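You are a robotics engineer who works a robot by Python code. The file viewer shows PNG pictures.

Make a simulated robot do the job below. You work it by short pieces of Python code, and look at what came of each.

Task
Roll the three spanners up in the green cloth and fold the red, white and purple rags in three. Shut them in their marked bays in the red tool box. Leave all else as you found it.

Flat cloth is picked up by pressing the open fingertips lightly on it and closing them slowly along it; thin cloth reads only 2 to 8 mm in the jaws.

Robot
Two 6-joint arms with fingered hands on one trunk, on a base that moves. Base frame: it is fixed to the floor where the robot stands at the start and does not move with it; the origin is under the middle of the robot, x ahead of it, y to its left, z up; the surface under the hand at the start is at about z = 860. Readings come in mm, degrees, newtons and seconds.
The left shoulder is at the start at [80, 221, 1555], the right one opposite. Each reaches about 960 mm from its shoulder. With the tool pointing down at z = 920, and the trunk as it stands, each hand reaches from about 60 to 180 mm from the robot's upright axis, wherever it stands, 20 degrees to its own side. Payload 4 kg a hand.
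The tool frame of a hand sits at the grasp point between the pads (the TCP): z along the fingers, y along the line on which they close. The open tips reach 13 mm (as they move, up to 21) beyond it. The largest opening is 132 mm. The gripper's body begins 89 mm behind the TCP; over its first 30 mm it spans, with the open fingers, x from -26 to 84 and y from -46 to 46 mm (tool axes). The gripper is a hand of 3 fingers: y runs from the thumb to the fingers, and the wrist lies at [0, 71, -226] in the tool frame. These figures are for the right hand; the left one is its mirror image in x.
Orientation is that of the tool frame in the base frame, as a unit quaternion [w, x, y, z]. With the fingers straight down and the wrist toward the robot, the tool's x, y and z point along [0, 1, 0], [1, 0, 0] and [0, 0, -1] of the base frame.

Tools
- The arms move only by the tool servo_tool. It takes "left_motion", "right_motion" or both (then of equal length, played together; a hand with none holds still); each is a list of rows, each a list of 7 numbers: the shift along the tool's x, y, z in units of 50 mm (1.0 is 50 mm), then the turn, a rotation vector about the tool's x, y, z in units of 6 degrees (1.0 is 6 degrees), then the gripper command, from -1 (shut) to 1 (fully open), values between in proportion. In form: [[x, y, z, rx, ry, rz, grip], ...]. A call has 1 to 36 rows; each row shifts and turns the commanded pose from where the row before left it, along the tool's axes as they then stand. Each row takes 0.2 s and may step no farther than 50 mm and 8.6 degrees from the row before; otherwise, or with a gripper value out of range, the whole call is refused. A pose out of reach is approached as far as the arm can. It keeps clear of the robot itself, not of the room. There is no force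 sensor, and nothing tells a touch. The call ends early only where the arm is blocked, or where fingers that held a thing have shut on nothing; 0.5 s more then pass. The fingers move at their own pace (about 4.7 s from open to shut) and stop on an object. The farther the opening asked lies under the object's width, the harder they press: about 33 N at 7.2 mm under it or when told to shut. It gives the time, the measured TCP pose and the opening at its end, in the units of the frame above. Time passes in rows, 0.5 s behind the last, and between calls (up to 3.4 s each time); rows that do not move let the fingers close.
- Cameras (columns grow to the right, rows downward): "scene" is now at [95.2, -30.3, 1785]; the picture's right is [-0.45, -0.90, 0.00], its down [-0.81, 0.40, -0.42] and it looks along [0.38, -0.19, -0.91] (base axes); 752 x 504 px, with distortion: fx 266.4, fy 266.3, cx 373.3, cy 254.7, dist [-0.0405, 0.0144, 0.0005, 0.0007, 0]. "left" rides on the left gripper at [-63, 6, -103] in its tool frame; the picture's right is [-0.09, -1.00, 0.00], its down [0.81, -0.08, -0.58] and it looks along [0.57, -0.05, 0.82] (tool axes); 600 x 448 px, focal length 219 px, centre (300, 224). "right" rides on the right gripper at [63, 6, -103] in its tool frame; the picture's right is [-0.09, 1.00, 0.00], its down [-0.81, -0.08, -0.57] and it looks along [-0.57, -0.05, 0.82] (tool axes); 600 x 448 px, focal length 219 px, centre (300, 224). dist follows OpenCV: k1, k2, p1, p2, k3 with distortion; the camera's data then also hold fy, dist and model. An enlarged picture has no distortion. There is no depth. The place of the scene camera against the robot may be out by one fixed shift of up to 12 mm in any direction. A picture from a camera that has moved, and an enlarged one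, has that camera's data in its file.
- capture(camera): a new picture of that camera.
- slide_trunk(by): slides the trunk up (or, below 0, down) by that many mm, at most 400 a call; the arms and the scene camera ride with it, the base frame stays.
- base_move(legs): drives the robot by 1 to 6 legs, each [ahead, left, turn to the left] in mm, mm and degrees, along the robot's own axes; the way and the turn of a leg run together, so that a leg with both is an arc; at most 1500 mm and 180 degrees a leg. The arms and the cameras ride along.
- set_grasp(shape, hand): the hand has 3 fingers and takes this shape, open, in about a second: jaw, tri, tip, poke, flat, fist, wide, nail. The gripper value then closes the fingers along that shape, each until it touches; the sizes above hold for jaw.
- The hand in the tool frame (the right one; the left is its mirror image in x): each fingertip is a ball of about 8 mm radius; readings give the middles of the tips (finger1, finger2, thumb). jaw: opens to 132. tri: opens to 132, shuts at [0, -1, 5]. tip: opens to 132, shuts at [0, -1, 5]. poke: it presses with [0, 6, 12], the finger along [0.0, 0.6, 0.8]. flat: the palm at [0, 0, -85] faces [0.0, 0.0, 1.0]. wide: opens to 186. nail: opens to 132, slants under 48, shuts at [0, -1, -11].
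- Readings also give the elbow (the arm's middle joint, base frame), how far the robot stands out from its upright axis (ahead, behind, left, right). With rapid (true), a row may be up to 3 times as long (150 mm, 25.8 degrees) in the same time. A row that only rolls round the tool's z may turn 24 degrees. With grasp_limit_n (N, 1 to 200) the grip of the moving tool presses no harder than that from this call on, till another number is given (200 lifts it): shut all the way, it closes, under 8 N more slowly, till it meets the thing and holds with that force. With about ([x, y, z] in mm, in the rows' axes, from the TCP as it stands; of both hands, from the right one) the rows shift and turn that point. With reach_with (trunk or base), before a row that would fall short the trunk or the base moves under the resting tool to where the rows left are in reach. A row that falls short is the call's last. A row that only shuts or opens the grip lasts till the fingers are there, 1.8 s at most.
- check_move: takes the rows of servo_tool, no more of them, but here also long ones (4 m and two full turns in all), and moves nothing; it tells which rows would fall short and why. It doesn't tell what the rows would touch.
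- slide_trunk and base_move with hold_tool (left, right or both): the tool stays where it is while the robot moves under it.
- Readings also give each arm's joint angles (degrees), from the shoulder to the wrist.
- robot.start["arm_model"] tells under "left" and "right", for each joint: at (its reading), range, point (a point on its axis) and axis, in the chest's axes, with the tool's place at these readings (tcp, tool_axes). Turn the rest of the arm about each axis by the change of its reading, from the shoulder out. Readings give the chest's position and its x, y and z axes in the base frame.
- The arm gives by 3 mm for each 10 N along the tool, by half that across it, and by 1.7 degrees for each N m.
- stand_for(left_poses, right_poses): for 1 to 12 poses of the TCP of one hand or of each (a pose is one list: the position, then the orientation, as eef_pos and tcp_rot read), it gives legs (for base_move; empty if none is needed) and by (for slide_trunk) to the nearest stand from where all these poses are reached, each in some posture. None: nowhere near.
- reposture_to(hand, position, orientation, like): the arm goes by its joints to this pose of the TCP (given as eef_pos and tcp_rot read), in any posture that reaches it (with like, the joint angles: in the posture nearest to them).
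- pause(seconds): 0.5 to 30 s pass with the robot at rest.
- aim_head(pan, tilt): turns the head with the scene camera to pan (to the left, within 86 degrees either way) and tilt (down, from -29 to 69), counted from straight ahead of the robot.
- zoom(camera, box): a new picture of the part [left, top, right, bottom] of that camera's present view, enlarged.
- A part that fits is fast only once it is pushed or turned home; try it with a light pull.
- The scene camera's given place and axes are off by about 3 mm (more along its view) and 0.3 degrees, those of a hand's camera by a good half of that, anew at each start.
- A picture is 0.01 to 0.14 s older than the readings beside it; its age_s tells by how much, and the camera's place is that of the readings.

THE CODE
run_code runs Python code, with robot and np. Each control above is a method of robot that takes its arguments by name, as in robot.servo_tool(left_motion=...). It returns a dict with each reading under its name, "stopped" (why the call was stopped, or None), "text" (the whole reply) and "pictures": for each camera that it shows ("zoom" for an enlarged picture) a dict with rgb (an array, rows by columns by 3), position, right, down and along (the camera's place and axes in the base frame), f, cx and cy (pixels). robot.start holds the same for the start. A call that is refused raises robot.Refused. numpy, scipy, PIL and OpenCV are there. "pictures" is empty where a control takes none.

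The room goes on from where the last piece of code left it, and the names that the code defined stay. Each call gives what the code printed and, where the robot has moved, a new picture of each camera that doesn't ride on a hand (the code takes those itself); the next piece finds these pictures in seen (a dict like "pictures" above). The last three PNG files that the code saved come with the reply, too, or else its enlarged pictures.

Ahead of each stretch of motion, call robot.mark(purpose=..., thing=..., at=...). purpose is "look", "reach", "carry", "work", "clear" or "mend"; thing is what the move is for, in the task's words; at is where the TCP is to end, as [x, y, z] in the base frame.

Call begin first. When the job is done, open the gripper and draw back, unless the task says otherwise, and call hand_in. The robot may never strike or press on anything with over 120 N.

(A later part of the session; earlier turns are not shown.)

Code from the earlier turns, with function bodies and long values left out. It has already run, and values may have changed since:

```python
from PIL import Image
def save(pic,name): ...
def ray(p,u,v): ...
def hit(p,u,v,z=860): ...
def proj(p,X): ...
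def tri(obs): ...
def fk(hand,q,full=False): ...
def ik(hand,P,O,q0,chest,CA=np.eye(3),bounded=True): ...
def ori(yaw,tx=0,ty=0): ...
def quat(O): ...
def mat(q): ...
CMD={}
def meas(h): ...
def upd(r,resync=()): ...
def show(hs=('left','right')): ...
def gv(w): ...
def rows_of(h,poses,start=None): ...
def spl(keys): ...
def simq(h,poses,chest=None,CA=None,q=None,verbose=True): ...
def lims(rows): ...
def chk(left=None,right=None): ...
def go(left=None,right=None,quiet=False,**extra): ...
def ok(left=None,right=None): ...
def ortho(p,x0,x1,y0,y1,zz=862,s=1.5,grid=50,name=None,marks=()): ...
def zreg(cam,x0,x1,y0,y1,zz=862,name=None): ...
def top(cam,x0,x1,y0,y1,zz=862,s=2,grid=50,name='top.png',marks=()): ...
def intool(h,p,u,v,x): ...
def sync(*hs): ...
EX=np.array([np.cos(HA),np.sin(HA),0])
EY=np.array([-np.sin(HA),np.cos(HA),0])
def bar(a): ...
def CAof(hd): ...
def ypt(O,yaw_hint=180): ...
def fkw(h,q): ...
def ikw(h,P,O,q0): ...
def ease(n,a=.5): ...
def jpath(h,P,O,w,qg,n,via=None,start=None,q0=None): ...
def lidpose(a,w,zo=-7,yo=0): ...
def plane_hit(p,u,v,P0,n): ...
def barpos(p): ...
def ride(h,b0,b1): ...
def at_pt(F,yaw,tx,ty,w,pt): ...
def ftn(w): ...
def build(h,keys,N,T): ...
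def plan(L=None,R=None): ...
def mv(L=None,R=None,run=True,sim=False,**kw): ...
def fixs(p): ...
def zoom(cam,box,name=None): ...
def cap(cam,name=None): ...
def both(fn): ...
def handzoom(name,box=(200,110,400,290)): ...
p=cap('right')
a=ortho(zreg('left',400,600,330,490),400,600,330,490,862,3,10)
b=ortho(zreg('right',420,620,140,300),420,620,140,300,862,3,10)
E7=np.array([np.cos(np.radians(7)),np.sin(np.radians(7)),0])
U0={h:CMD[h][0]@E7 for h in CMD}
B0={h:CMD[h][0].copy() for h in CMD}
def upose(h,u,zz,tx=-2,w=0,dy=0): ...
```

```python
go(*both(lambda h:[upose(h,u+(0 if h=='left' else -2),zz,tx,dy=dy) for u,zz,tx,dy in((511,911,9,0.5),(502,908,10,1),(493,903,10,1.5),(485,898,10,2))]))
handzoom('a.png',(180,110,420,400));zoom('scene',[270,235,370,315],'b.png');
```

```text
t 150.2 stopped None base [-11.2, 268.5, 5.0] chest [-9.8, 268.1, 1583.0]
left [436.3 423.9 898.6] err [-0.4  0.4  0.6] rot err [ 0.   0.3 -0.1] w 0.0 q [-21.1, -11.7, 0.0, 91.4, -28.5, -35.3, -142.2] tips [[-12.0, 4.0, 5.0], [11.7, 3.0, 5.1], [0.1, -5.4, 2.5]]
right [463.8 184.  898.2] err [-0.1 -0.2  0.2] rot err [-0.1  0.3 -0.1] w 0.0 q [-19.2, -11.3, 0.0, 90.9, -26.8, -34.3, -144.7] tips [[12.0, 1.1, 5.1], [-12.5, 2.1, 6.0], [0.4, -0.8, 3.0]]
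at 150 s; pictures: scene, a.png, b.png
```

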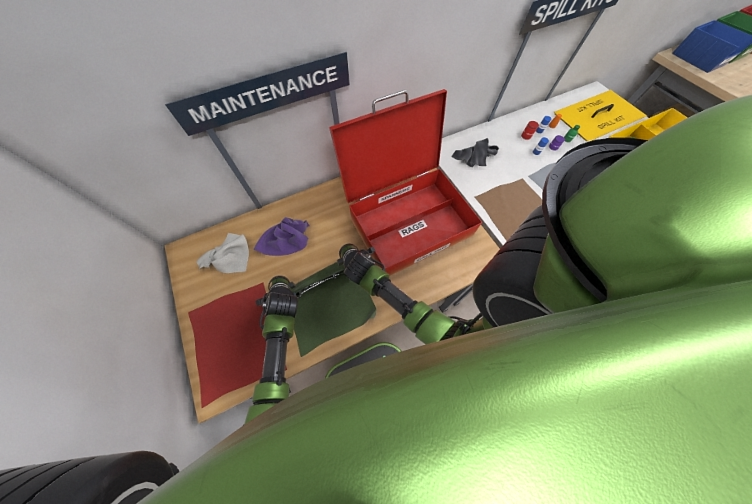

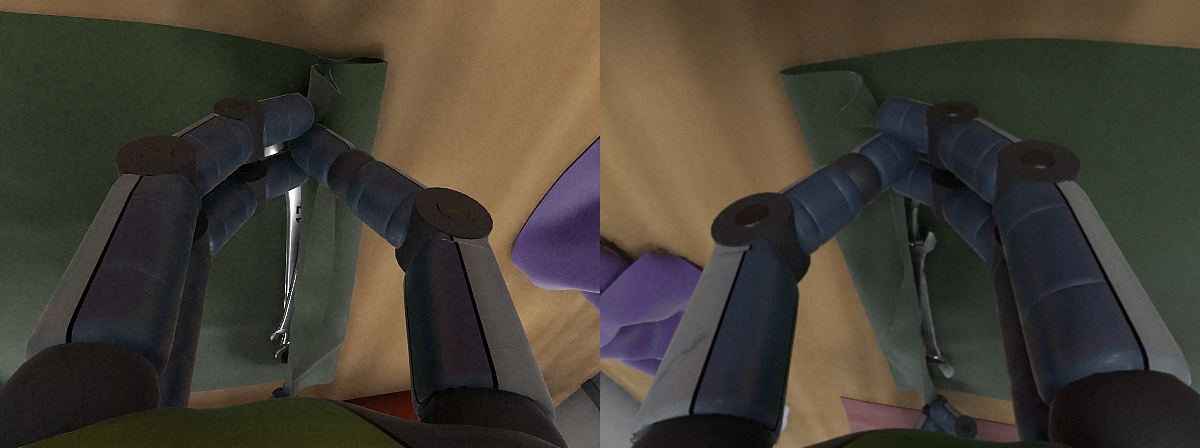

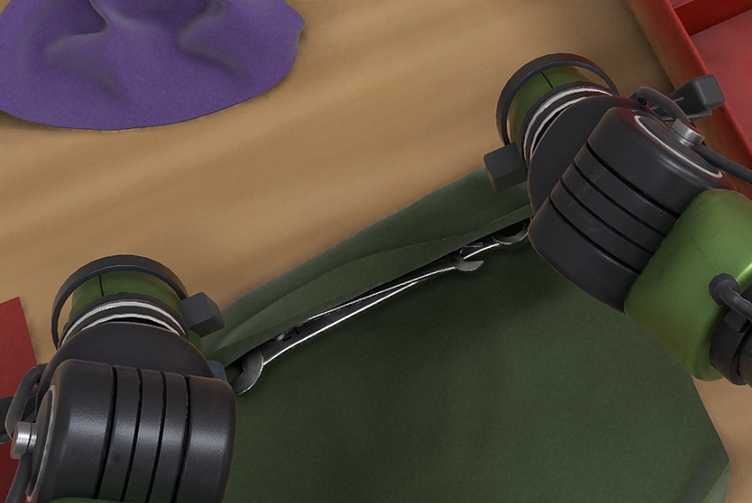

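```python
a=ortho(zreg('left',380,560,250,480),380,560,250,480,868,2.5,10);b=ortho(zreg('right',380,560,140,370),380,560,140,370,868,2.5,10)
Image.fromarray(np.hstack([a,b])).save('a.png')
top('scene',200,560,120,490,868,s=2.5,grid=20,name='b.png');
```

```text
at 150 s; pictures: a.png, b.png
```

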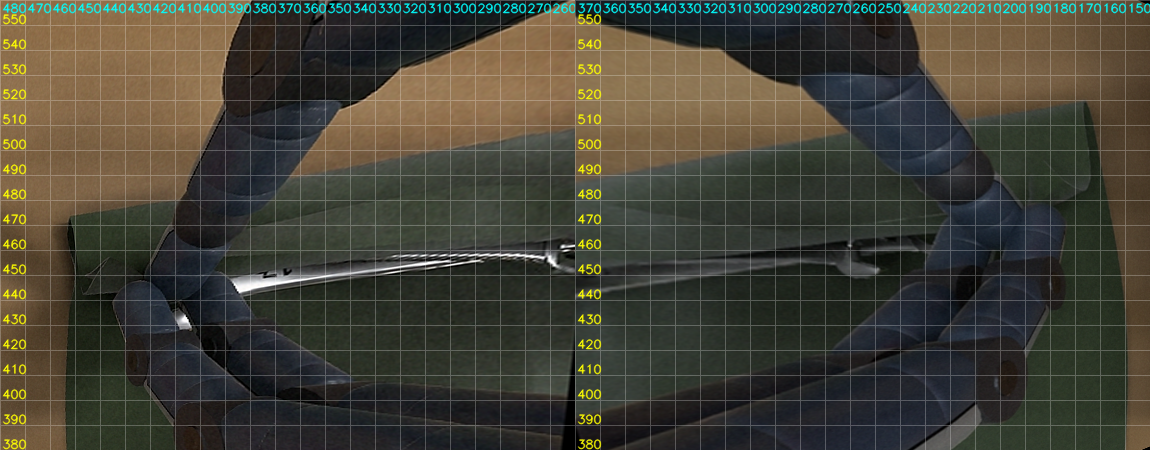

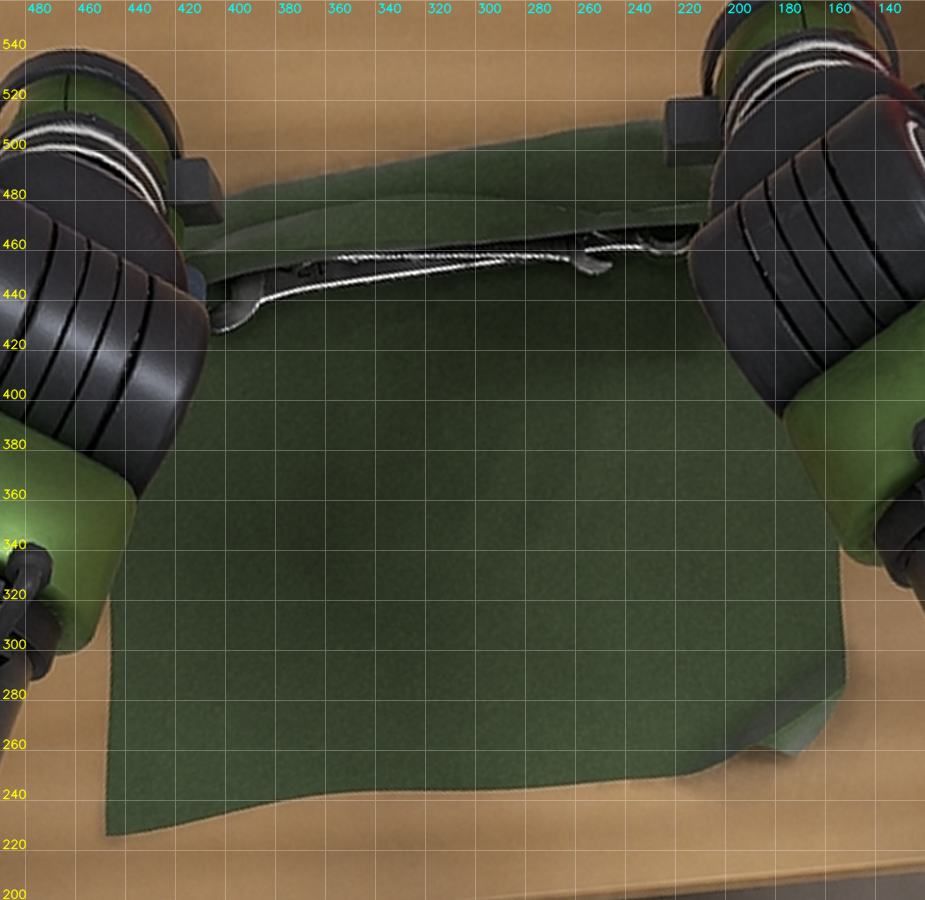

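```python
UL=[(482,895),(479,891),(476,888),(474,886)];UR=[(476,896),(469,892),(464,888),(461,886)]
go([upose('left',u,zz,10,dy=2) for u,zz in UL],[upose('right',u,zz,10,dy=2) for u,zz in UR],quiet=True)
handzoom('c.png',(180,110,420,400))
robot.mark(purpose='clear',thing='green cloth',at=[400,420,915])
UE={'left':474,'right':461}
go(*both(lambda h:[upose(h,UE[h]-d,zz,tx,w,dy=2) for d,zz,tx,w in((1,886,10,8),(4,886,10,14),(8,887,10,20),(16,889,9,22),(26,897,7,22),(34,915,5,22))]))
handzoom('a.png',(180,60,500,400));zoom('scene',[270,235,370,315],'b.png');
```

```text
t 153.5 stopped None base [-11.3, 268.5, 5.0] chest [-9.9, 268.1, 1583.0]
left [391.3 418.4 915.1] err [-0.7  0.4  0.1] rot err [0.1 0.3 0. ] w 22.6 q [-23.5, -16.3, 0.0, 99.5, -24.2, -43.5, -144.9] tips [[-12.3, 18.9, 4.8], [12.7, 18.6, 4.4], [-0.2, -20.3, 4.5]]
right [408.2 178.  915.6] err [-0.2  0.6  0.6] rot err [ 0.1  0.1 -0.2] w 22.7 q [-21.6, -17.6, 0.0, 100.6, -22.8, -42.4, -147.0] tips [[11.7, 19.4, 4.8], [-11.4, 18.7, 4.9], [-0.2, -19.5, 4.0]]
at 154 s; pictures: scene, c.png, a.png, b.png
```

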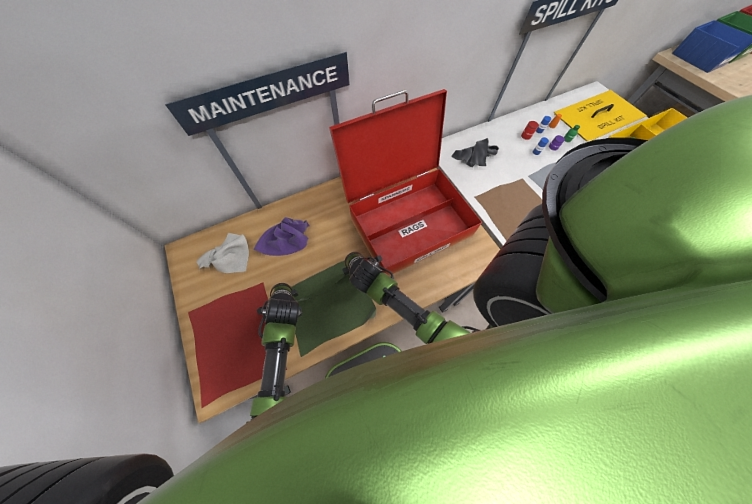

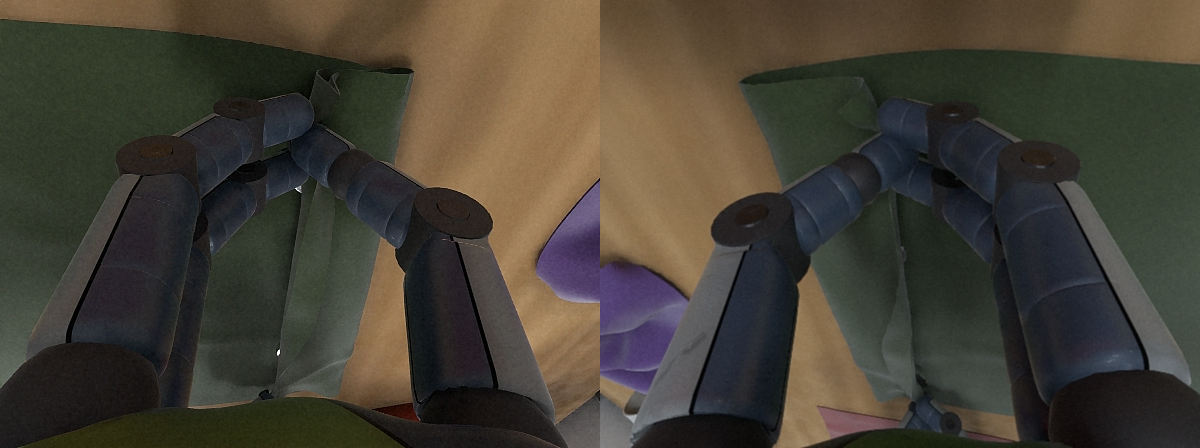

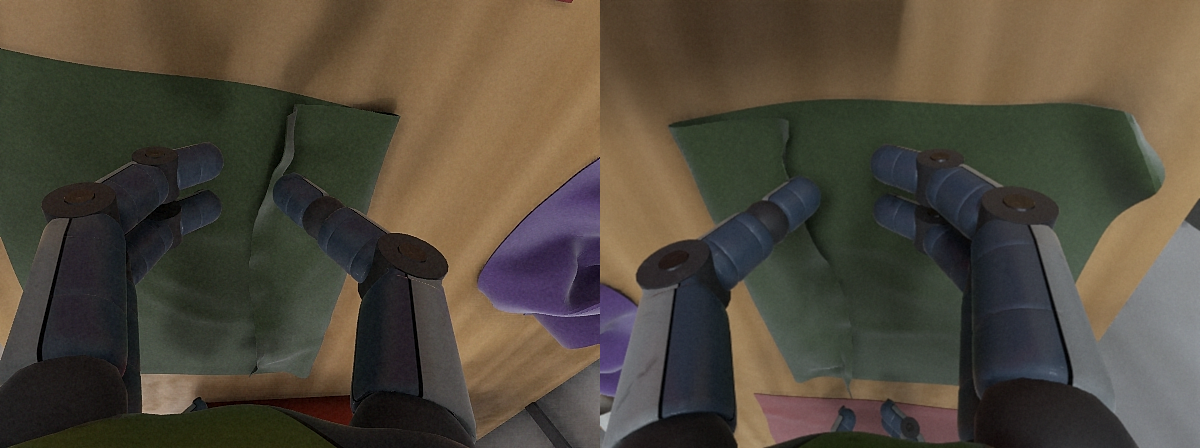

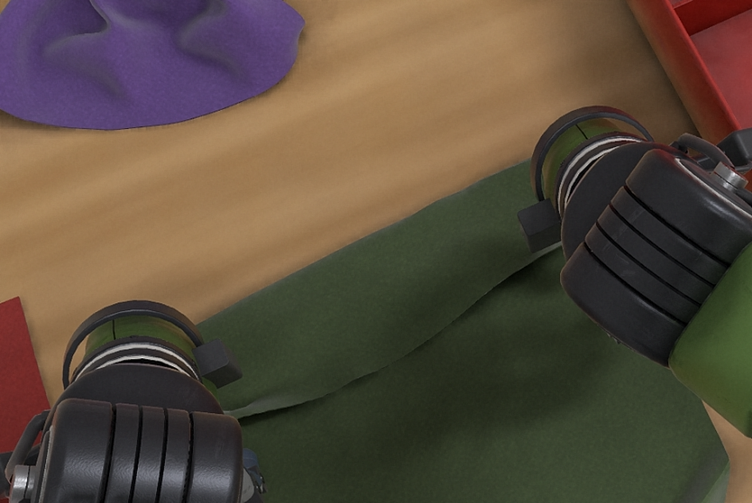

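```python
def enh(im,lo=None,hi=None):
    g=im.astype(float);g=np.clip((g-15)*2.2,0,255);return g.astype(np.uint8)
a=ortho(zreg('left',380,540,250,480),380,540,250,480,868,2.5,10);b=ortho(zreg('right',380,540,140,370),380,540,140,370,868,2.5,10)
Image.fromarray(enh(np.hstack([a,b]))).save('a.png')
p=zreg('scene',200,560,120,490);Image.fromarray(enh(ortho(p,200,560,120,490,863,2.5,20))).save('b.png')
zoom('right',[400,80,540,220],'c.png');
```

```text
at 154 s; pictures: a.png, b.png, c.png
```

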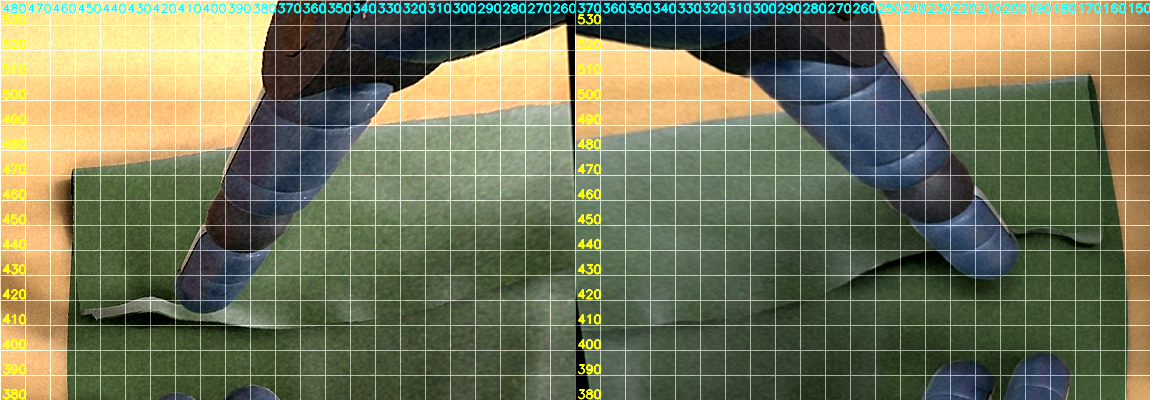

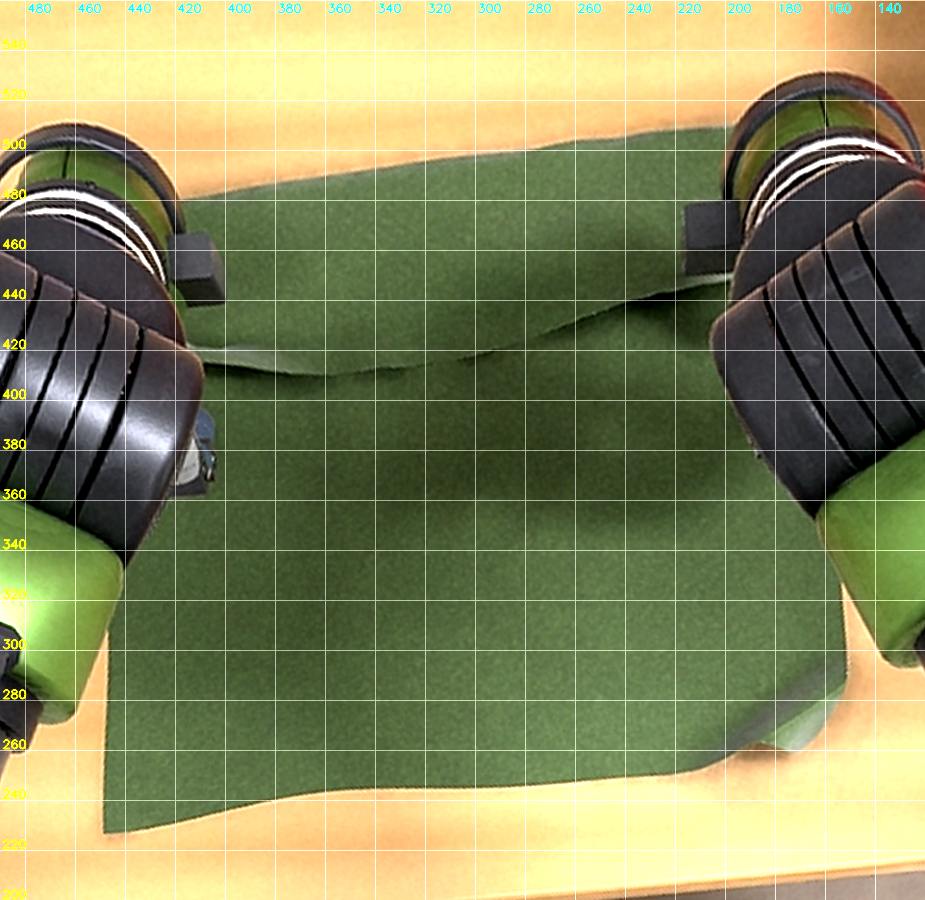

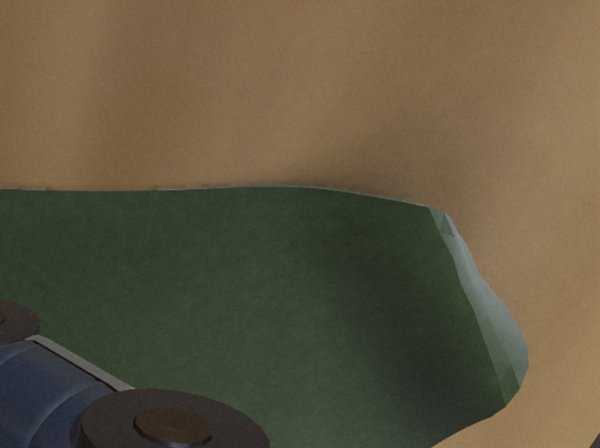

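```python
robot.mark(purpose='reach',thing='near edge of the green cloth',at=[255,420,875])
mv([(5,310,420,918,-173,2,0,24),(10,254,420,895,-171,-2,0,24)],[(5,325,200,920,184,2,0,24),(10,275,218,895,184,-2,0,24)],sim=True)
def two(name,cl,cr,r=60,zz=862,s=4,grid=10,e=False):
    ims=[]
    for h,c in(('left',cl),('right',cr)):
        b=(c[0]-r,c[0]+r,c[1]-r,c[1]+r);ims.append(ortho(zreg(h,*b,zz),*b,zz,s,grid))
    im=np.hstack(ims);Image.fromarray(enh(im) if e else im).save(name)
two('a.png',(250,420),(270,200))
handzoom('b.png',(150,30,450,330))
```

```text
left max err 0.0 max dq 2 qmin [ -35.3  -30.1    0.   101.   -30.7  -49.7 -143.1] qmax [ -24.5  -18.1    0.   108.1  -25.   -44.2 -126.2]
right max err 0.0 max dq 4 qmin [ -46.1  -25.5    0.   102.   -33.   -55.5 -143.9] qmax [ -24.   -19.2    0.   107.   -24.5  -43.8 -119.4]
t 157.0 stopped None base [-11.3, 268.5, 5.0] chest [-10.9, 268.1, 1583.0]
left [253.8 420.4 895.8] err [-0.2  0.4  0.8] rot err [ 0.1  0.3 -0.1] w 24.1 q [-35.6, -30.4, 0.0, 107.0, -30.7, -50.1, -126.1] tips [[-12.0, 19.5, 5.3], [11.9, 19.7, 5.4], [-0.2, -20.9, 4.5]]
right [275.2 220.  894.7] err [ 0.2  2.  -0.3] rot err [-0.  -0.1 -0.1] w 24.3 q [-47.2, -25.1, 0.0, 103.7, -33.7, -56.1, -118.0] tips [[12.1, 20.8, 6.0], [-12.3, 20.2, 4.6], [-0.4, -21.2, 3.8]]
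at 157 s; pictures: scene, a.png, b.png
```

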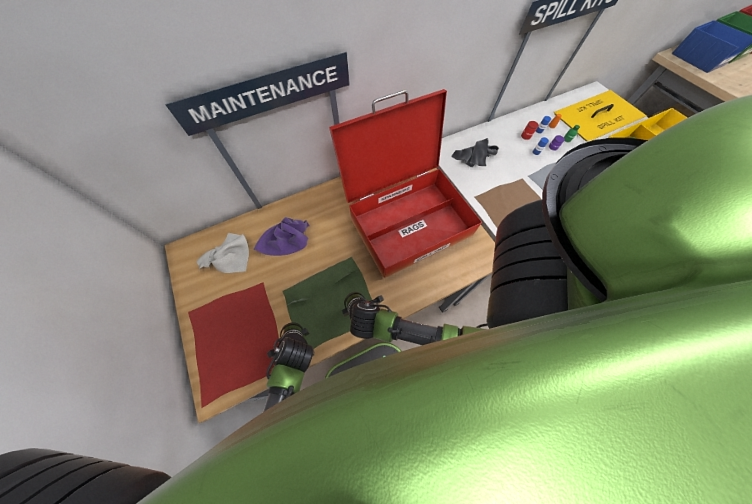

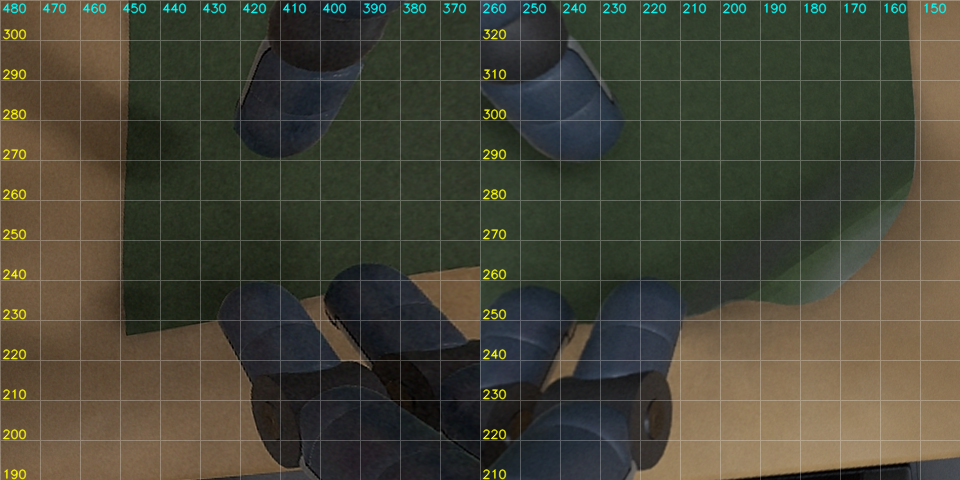

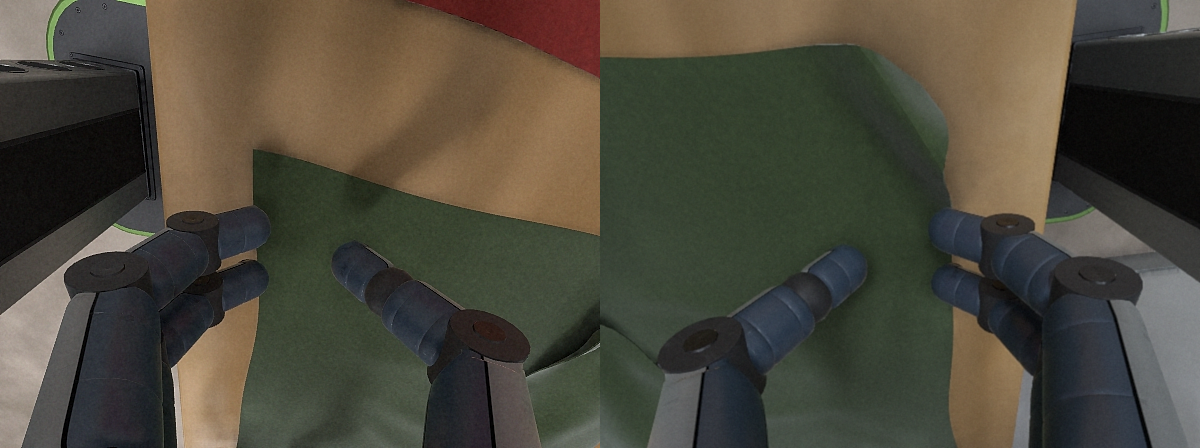

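```python
sync('left','right')
def dirv(yaw): return -np.array([np.cos(np.radians(yaw)),np.sin(np.radians(yaw)),0])   # thumb side
def pinch(spec,w=24,zp=874,fixed='thumb',tx=-2,lim=20,quiet=False):
    """spec: hand->(x,y,yaw); tips come down, then close with one side standing still"""
    ps={}
    for h,(x,y,yaw) in spec.items():
        O=ori(yaw,tx);p=np.array([x,y,0.]);sg={'thumb':1,'fingers':-1,'none':0}[fixed];z0=CMD[h][0][2]
        zz=zp[h] if isinstance(zp,dict) else zp
        rows=[(p+[0,0,a],O,w) for a in(zz+(z0-zz)*.48,zz+3,zz)]
        n=int(np.ceil(w/5.2))
        for i in range(1,n+1):
            rows.append((p+[0,0,zz]+sg*dirv(yaw)*(w/2)*(i/n)*.92,O,max(0,w*(1-i/n))))
        rows+= [rows[-1]]*2
        ps[h]=rows
    return go(ps.get('left'),ps.get('right'),grasp_limit_n=lim,quiet=quiet)
pinch({'left':(254,421,-171),'right':(273.5,219,184)},w=24,zp=873.5)
handzoom('a.png',(230,130,390,290))
robot.mark(purpose='work',thing='green cloth, wrapped round the spanners',at=[576,450,885])
go(*both(lambda h:[(CMD[h][0]+EX*d+[0,0,zz],CMD[h][1],0) for d,zz in((0,7),(2,19),(7,34))]))
handzoom('b.png',(150,30,450,330))
```

```text
t 159.6 stopped None base [-11.3, 268.5, 5.0] chest [-11.4, 268.0, 1583.0]
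left [265.2 422.3 874.5] err [ 0.3 -0.4  1. ] rot err [-0.1 -0.3 -0.1] w 0.0 q [-33.2, -28.2, 0.0, 101.9, -31.2, -46.0, -126.4] tips [[-12.2, 2.7, 5.2], [11.8, 3.4, 4.6], [0.1, -2.7, 2.6]]
right [285.4 220.  875. ] err [0.9 0.2 1.5] rot err [ 0.1 -0.2 -0.2] w 0.0 q [-45.0, -23.2, 0.0, 99.0, -34.1, -52.5, -118.2] tips [[12.0, 3.0, 4.6], [-11.4, 2.6, 6.3], [0.6, -4.8, 3.4]]
t 160.9 stopped None base [-11.3, 268.5, 5.0] chest [-10.7, 268.2, 1583.0]
left [271.7 423.7 907.4] err [-0.2  0.3 -0.1] rot err [-0.  -0.  -0.1] w 0.0 q [-31.9, -29.2, 0.0, 108.3, -28.1, -50.2, -131.5] tips [[-12.2, 2.7, 5.2], [11.8, 3.4, 4.6], [-0.3, -3.9, 3.0]]
right [291.7 220.  907.7] err [ 0.2 -0.4  0.2] rot err [ 0.1 -0.1 -0.1] w 0.0 q [-43.7, -24.1, 0.0, 105.4, -31.4, -56.4, -123.3] tips [[12.0, 3.0, 4.6], [-11.5, 4.4, 4.5], [-0.3, -4.1, 3.2]]
at 161 s; pictures: scene, a.png, b.png
```

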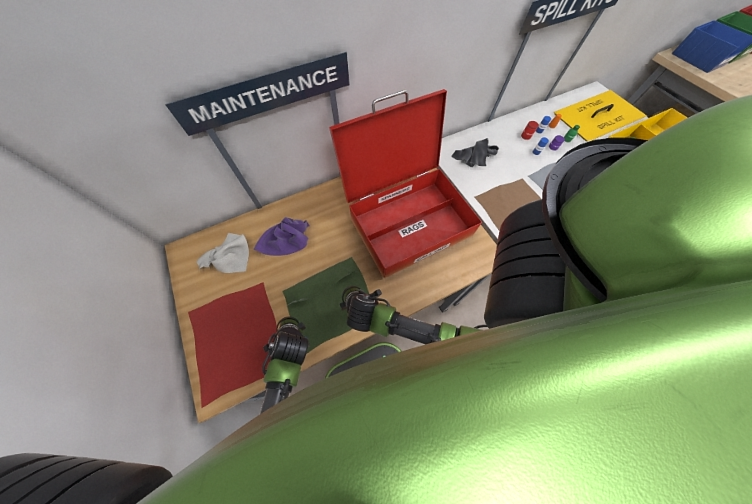

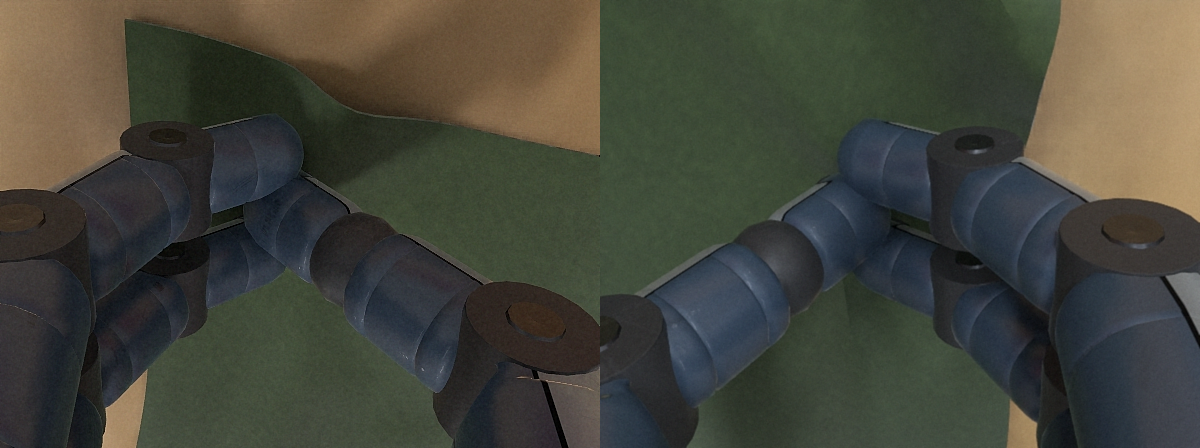

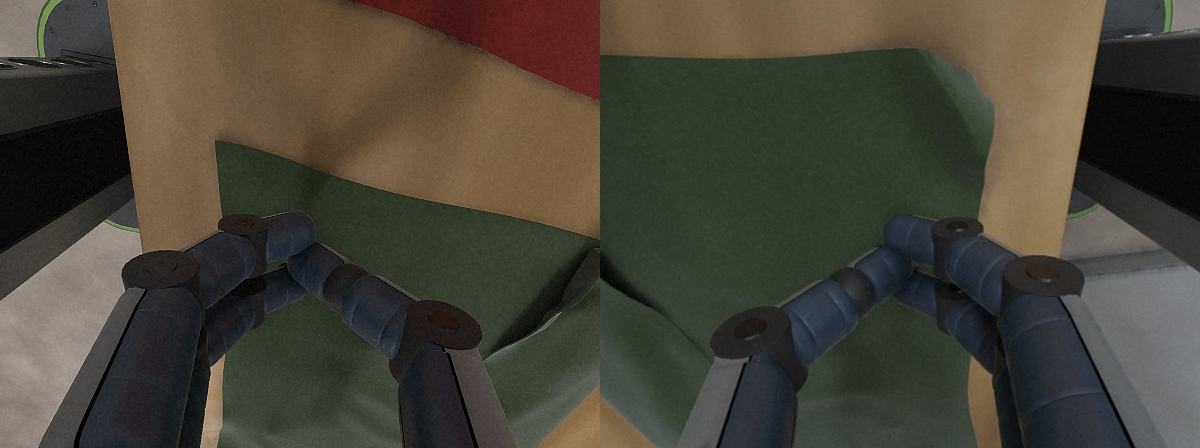

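```python
robot.mark(purpose='mend',thing='near edge of the green cloth',at=[258,421,873])
mv([(3,264,422,899,-171,0.5,0,30),(6,258,421,888,-171,0.5,0,30)],[(3,284,219,899,184,0.5,0,30),(6,277.5,219,888,184,0.5,0,30)],quiet=True,grasp_limit_n=200)
two('c.png',(250,420),(270,200))
pinch({'left':(258,421,-171),'right':(277.5,219,184)},w=30,zp=872,tx=0.5)
handzoom('a.png',(230,130,390,290))
```

```text
t 165.5 stopped None base [-11.3, 268.5, 5.0] chest [-11.2, 268.2, 1583.0]
left [271.8 423.3 872.9] err [0.2 0.1 0.9] rot err [-0.2  0.2 -0.1] w 8.6 q [-33.5, -28.2, 0.0, 101.2, -34.1, -44.2, -123.8] tips [[-12.9, 8.2, 3.3], [11.9, 6.8, 2.9], [-0.3, -2.9, -1.1]]
right [291.1 220.6 872.8] err [-0.2  0.6  0.8] rot err [ 0.1  0.3 -0.2] w 8.1 q [-45.5, -23.2, 0.0, 98.2, -37.0, -51.2, -115.7] tips [[12.1, 7.4, 2.5], [-11.6, 7.9, 3.3], [-0.4, -1.8, -1.2]]
at 166 s; pictures: scene, c.png, a.png
```

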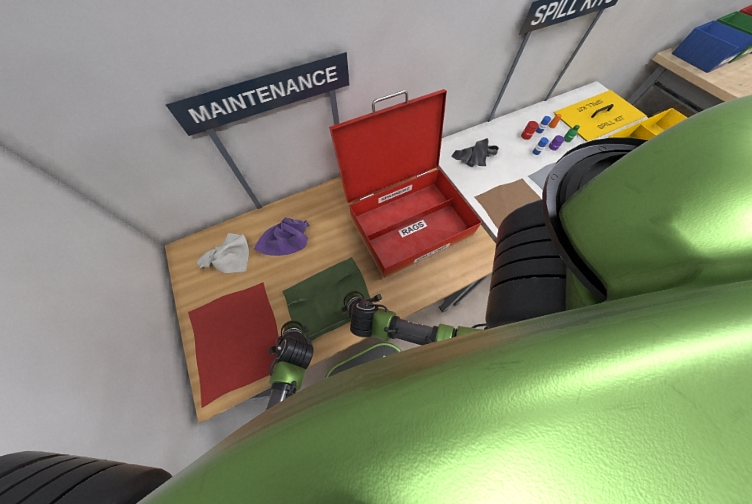

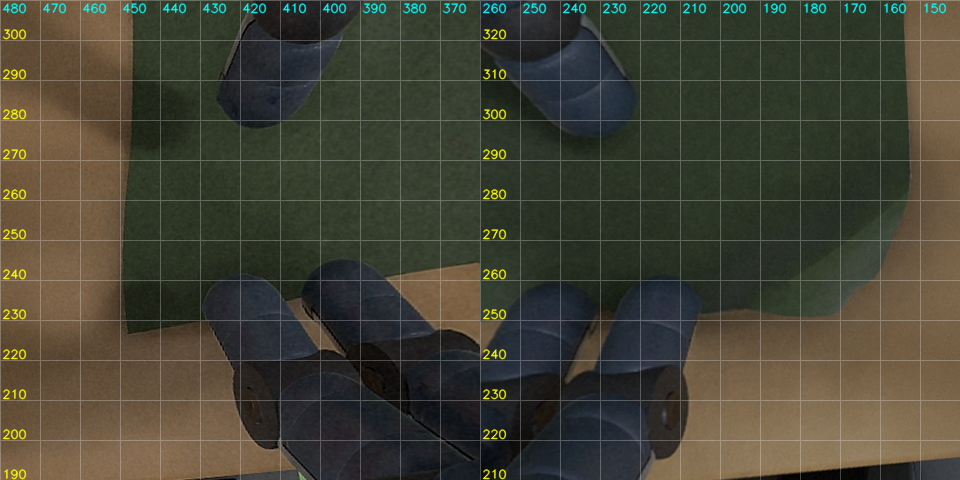

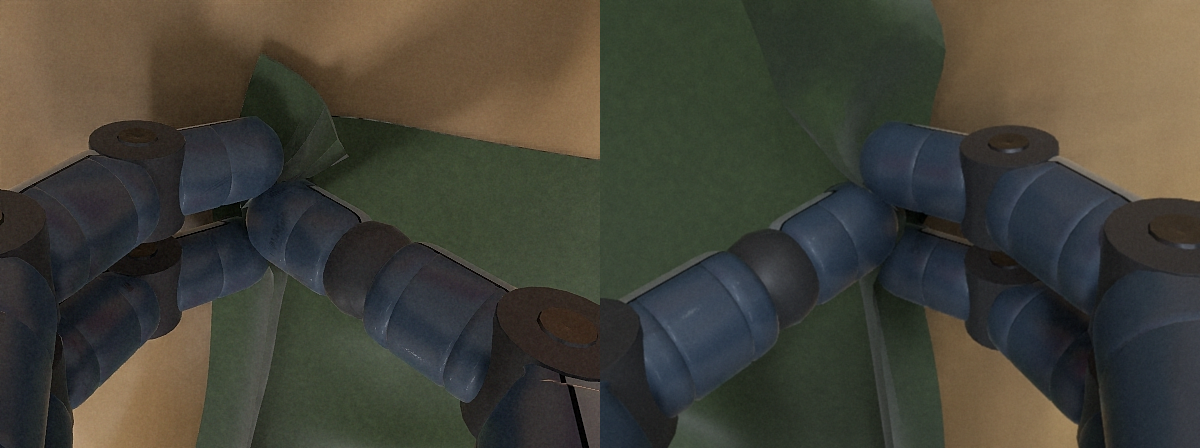

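```python
robot.mark(purpose='work',thing='green cloth, wrapped round the spanners',at=[576,450,885])
go(*both(lambda h:[(CMD[h][0]+EX*d+[0,0,zz],CMD[h][1],0) for d,zz in((0,5),(1,13),(3,24),(7,36))]))
handzoom('b.png',(150,30,450,330))
```

```text
t 166.9 stopped None base [-11.3, 268.5, 5.0] chest [-10.9, 268.1, 1583.0]
left [278.8 424.1 908.4] err [0.2 0.3 0.4] rot err [-0.2  0.2 -0.1] w 8.6 q [-32.2, -29.3, 0.0, 108.1, -30.5, -48.5, -129.5] tips [[-12.9, 8.2, 3.3], [11.9, 6.8, 2.9], [-0.3, -2.9, -1.1]]
right [298.3 220.6 908.4] err [0.1 0.  0.4] rot err [ 0.1  0.3 -0.2] w 8.0 q [-44.1, -24.3, 0.0, 105.1, -33.9, -55.2, -121.4] tips [[12.1, 7.4, 2.5], [-11.6, 7.9, 3.3], [-0.4, -1.8, -1.2]]
at 167 s; pictures: scene, b.png
```

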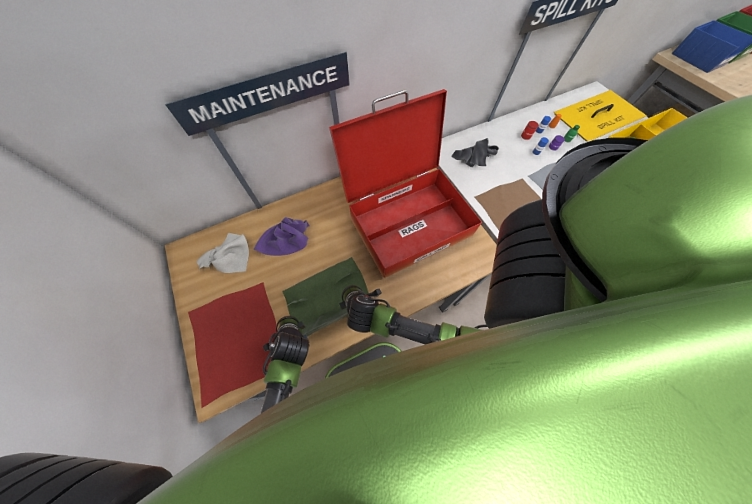

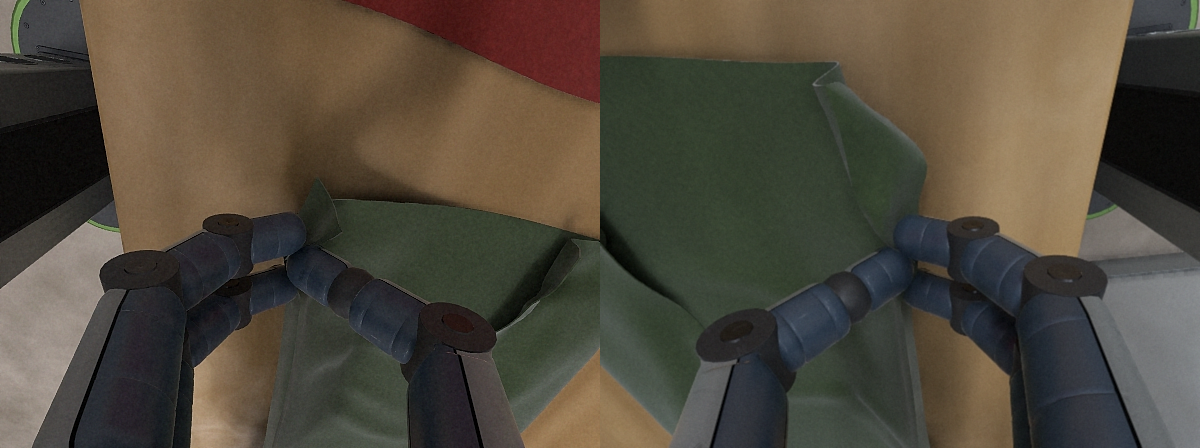

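```python
E55=np.array([np.cos(np.radians(5.5)),np.sin(np.radians(5.5)),0])
S0p={h:CMD[h][0].copy() for h in CMD}
def K(h,t,d,zz,tx=0,w=0,yaw=None,dy=0):
    p=S0p[h]+E55*d+EY*dy*(1 if h=='left' else -1)
    return (t,p[0],p[1],zz,(-174 if h=='left' else 184) if yaw is None else yaw,tx,0,w)
mv(*both(lambda h:[K(h,3,25,950),K(h,6,70,988),K(h,10,140,1003),K(h,14,205,975)]),sim=True)
handzoom('a.png',(100,30,500,400));zoom('scene',[260,220,390,335],'b.png');
```

```text
left max err 0.0 max dq 5 qmin [ -30.5  -28.6    0.    96.6  -27.5  -61.9 -161.8] qmax [ -14.1   -1.6    0.   116.4  -11.6  -49.6 -134.9]
right max err 0.0 max dq 4 qmin [ -42.2  -23.7    0.    93.1  -32.   -64.8 -152.4] qmax [ -22.4    1.5    0.   113.2  -17.3  -56.3 -125.2]
t 170.3 stopped None base [-11.2, 268.5, 5.0] chest [-7.9, 268.6, 1582.9]
left [483.5 443.9 975.3] err [0.8 0.5 0.3] rot err [-0.3 -0.2  0.2] w 8.5 q [-14.1, -2.5, 0.0, 98.0, -11.5, -56.8, -161.7] tips [[-12.9, 8.2, 3.3], [11.9, 6.8, 2.9], [-0.3, -2.9, -1.1]]
right [503.6 240.1 974.2] err [ 1.3 -0.1 -0.8] rot err [ 0.1  0.1 -0.2] w 8.0 q [-22.6, 0.8, 0.0, 94.2, -17.6, -58.7, -151.9] tips [[12.1, 7.4, 2.5], [-11.6, 7.9, 3.3], [-0.4, -1.8, -1.2]]
at 170 s; pictures: scene, a.png, b.png
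```

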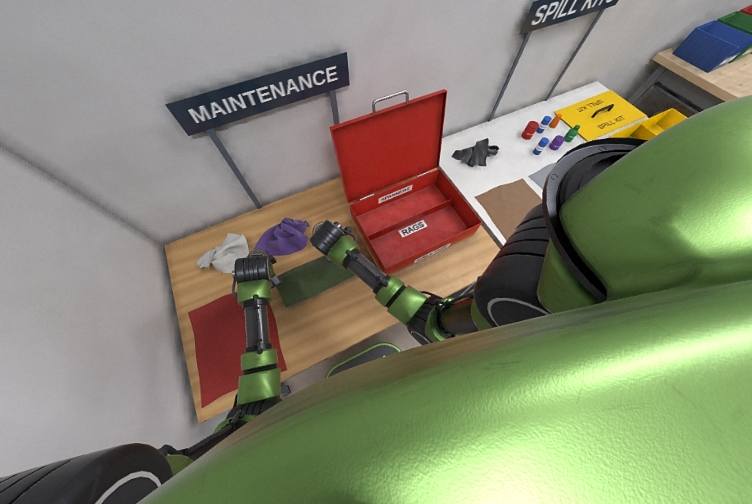

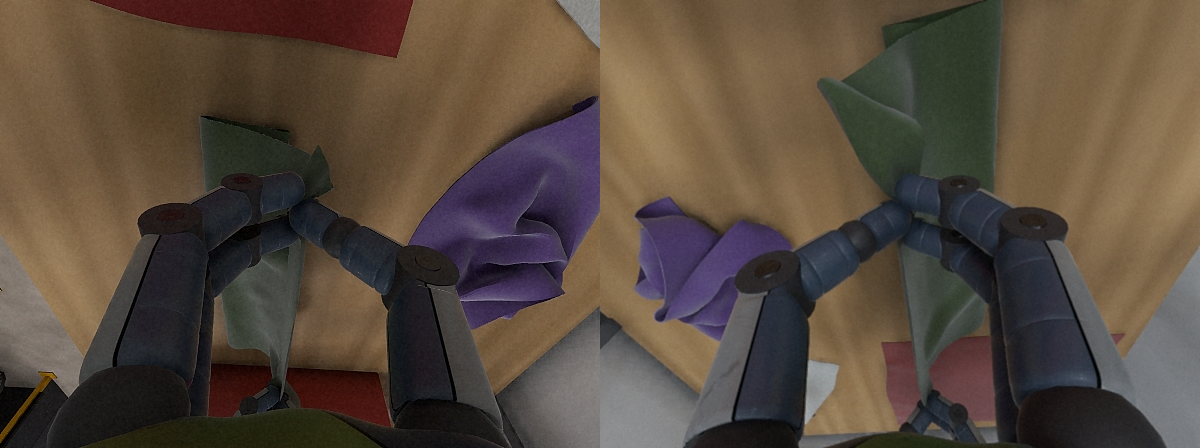

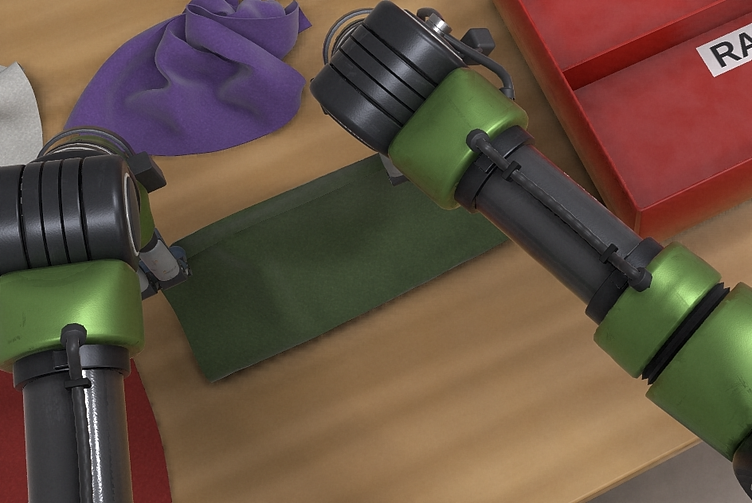

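```python
mv(*both(lambda h:[K(h,3,245,945),K(h,6,275,915),K(h,8,288,900)]))
p=zreg('scene',370,640,120,500);Image.fromarray(ortho(p,370,640,120,500,866,2.5,20)).save('b.png')
two('a.png',(490,410),(510,200),r=110,zz=866,s=2.6,grid=20)
handzoom('c.png',(30,0,470,330))
```

```text
t 172.6 stopped None base [-11.3, 268.5, 5.0] chest [-7.1, 268.5, 1583.0]
left [566.2 451.8 900.6] err [0.9 0.4 0.6] rot err [-0.2 -0.2  0.2] w 8.5 q [-11.5, 12.1, 0.0, 67.9, -12.1, -41.0, -161.0] tips [[-12.9, 8.2, 3.3], [11.9, 6.8, 2.9], [-0.3, -2.9, -1.1]]
right [585.6 247.7 899.5] err [ 0.7 -0.5 -0.5] rot err [ 0.2  0.  -0.2] w 8.0 q [-18.8, 15.5, 0.0, 63.1, -19.2, -41.8, -149.8] tips [[12.1, 7.4, 2.5], [-11.6, 7.9, 3.3], [-0.4, -1.8, -1.2]]
at 173 s; pictures: scene, b.png, a.png, c.png
```

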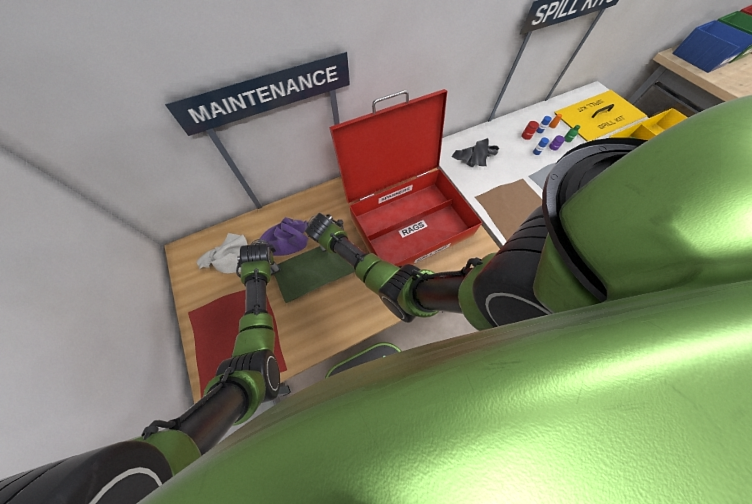

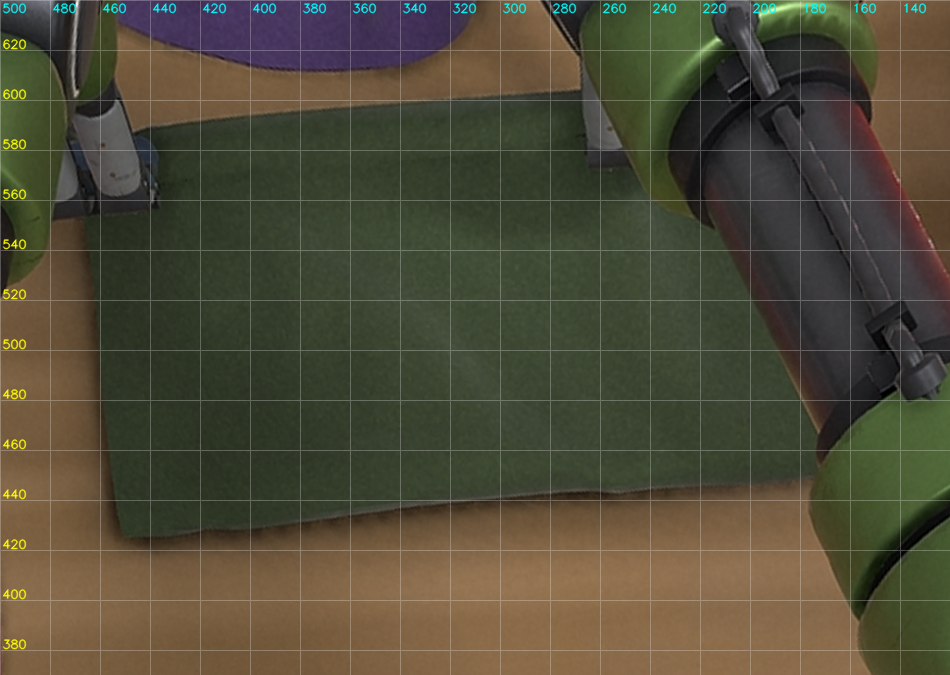

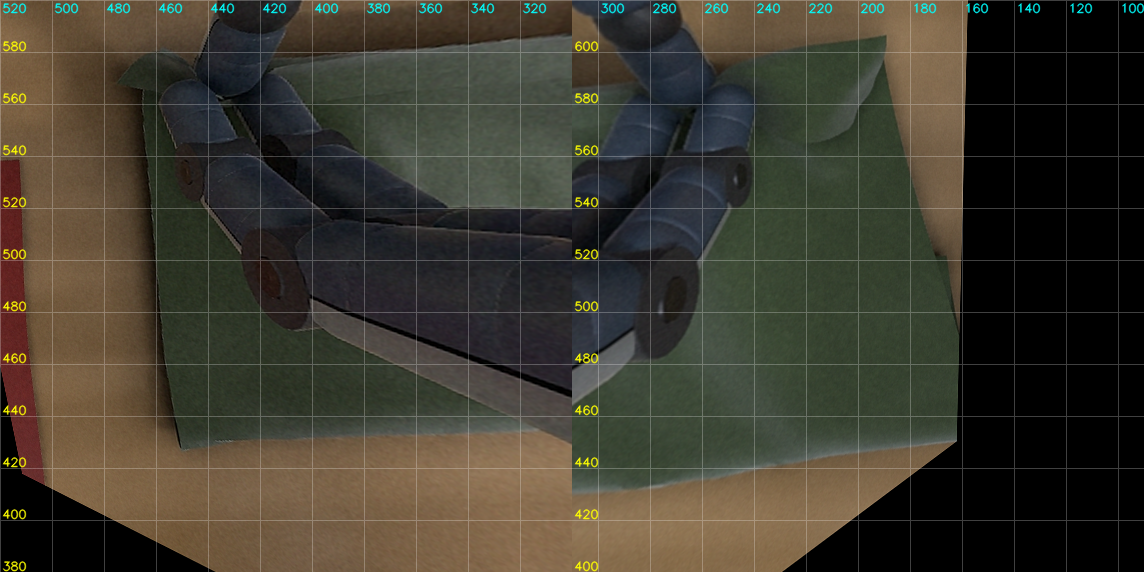

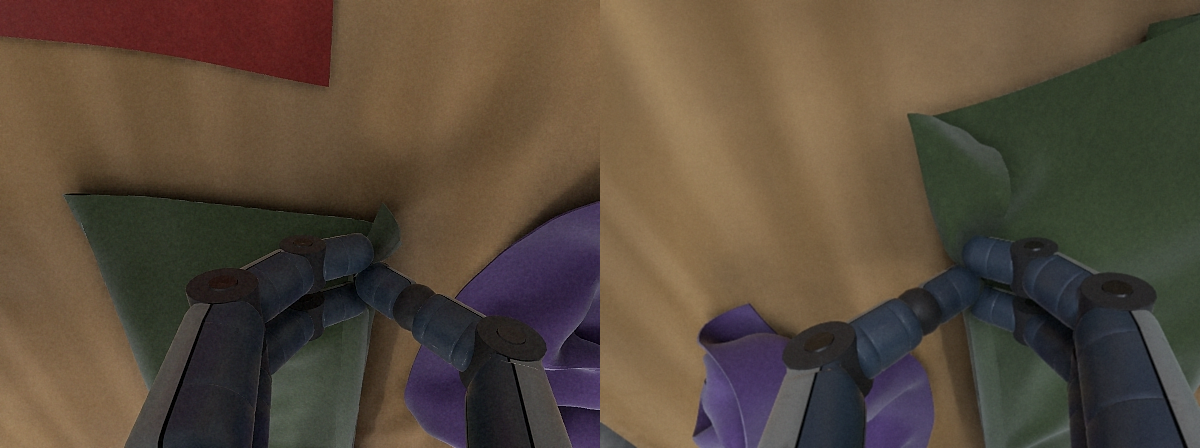

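```python
def Ps(h,d,zz,tx=0,w=0):
    p=S0p[h]+E55*d;return (np.array([p[0],p[1],zz]),ori(-174 if h=='left' else 184,tx),w)
go(*both(lambda h:[Ps(h,d,zz) for d,zz in((287,893),(285,886),(283,881))]),quiet=True)
robot.mark(purpose='clear',thing='green cloth',at=[580,440,915])
go(*both(lambda h:[Ps(h,d,zz,0,w) for d,zz,w in((284,881,10),(287,882,18),(293,884,24),(301,889,28),(305,900,34),(295,920,42))]),grasp_limit_n=200)
p=zreg('scene',370,660,120,500);Image.fromarray(enh(ortho(p,370,660,120,500,866,2.5,20))).save('b.png')
handzoom('c.png',(0,0,600,448))
```

```text
t 176.4 stopped None base [-11.3, 268.5, 5.0] chest [-7.0, 268.7, 1583.0]
left [572.1 453.  920.6] err [-0.1  0.9  0.6] rot err [-0.2 -0.2  0.2] w 42.4 q [-11.2, 12.2, 0.0, 71.3, -11.2, -44.3, -162.3] tips [[-11.8, 29.1, 4.3], [12.0, 30.0, 4.8], [0.0, -30.1, 3.2]]
right [592.3 247.4 920. ] err [ 0.4 -1.5  0. ] rot err [ 0.2  0.  -0.2] w 41.8 q [-18.4, 15.4, 0.0, 66.7, -17.7, -45.0, -152.0] tips [[12.5, 28.9, 4.7], [-12.3, 28.4, 4.7], [-0.7, -29.9, 4.0]]
at 176 s; pictures: scene, b.png, c.png
```

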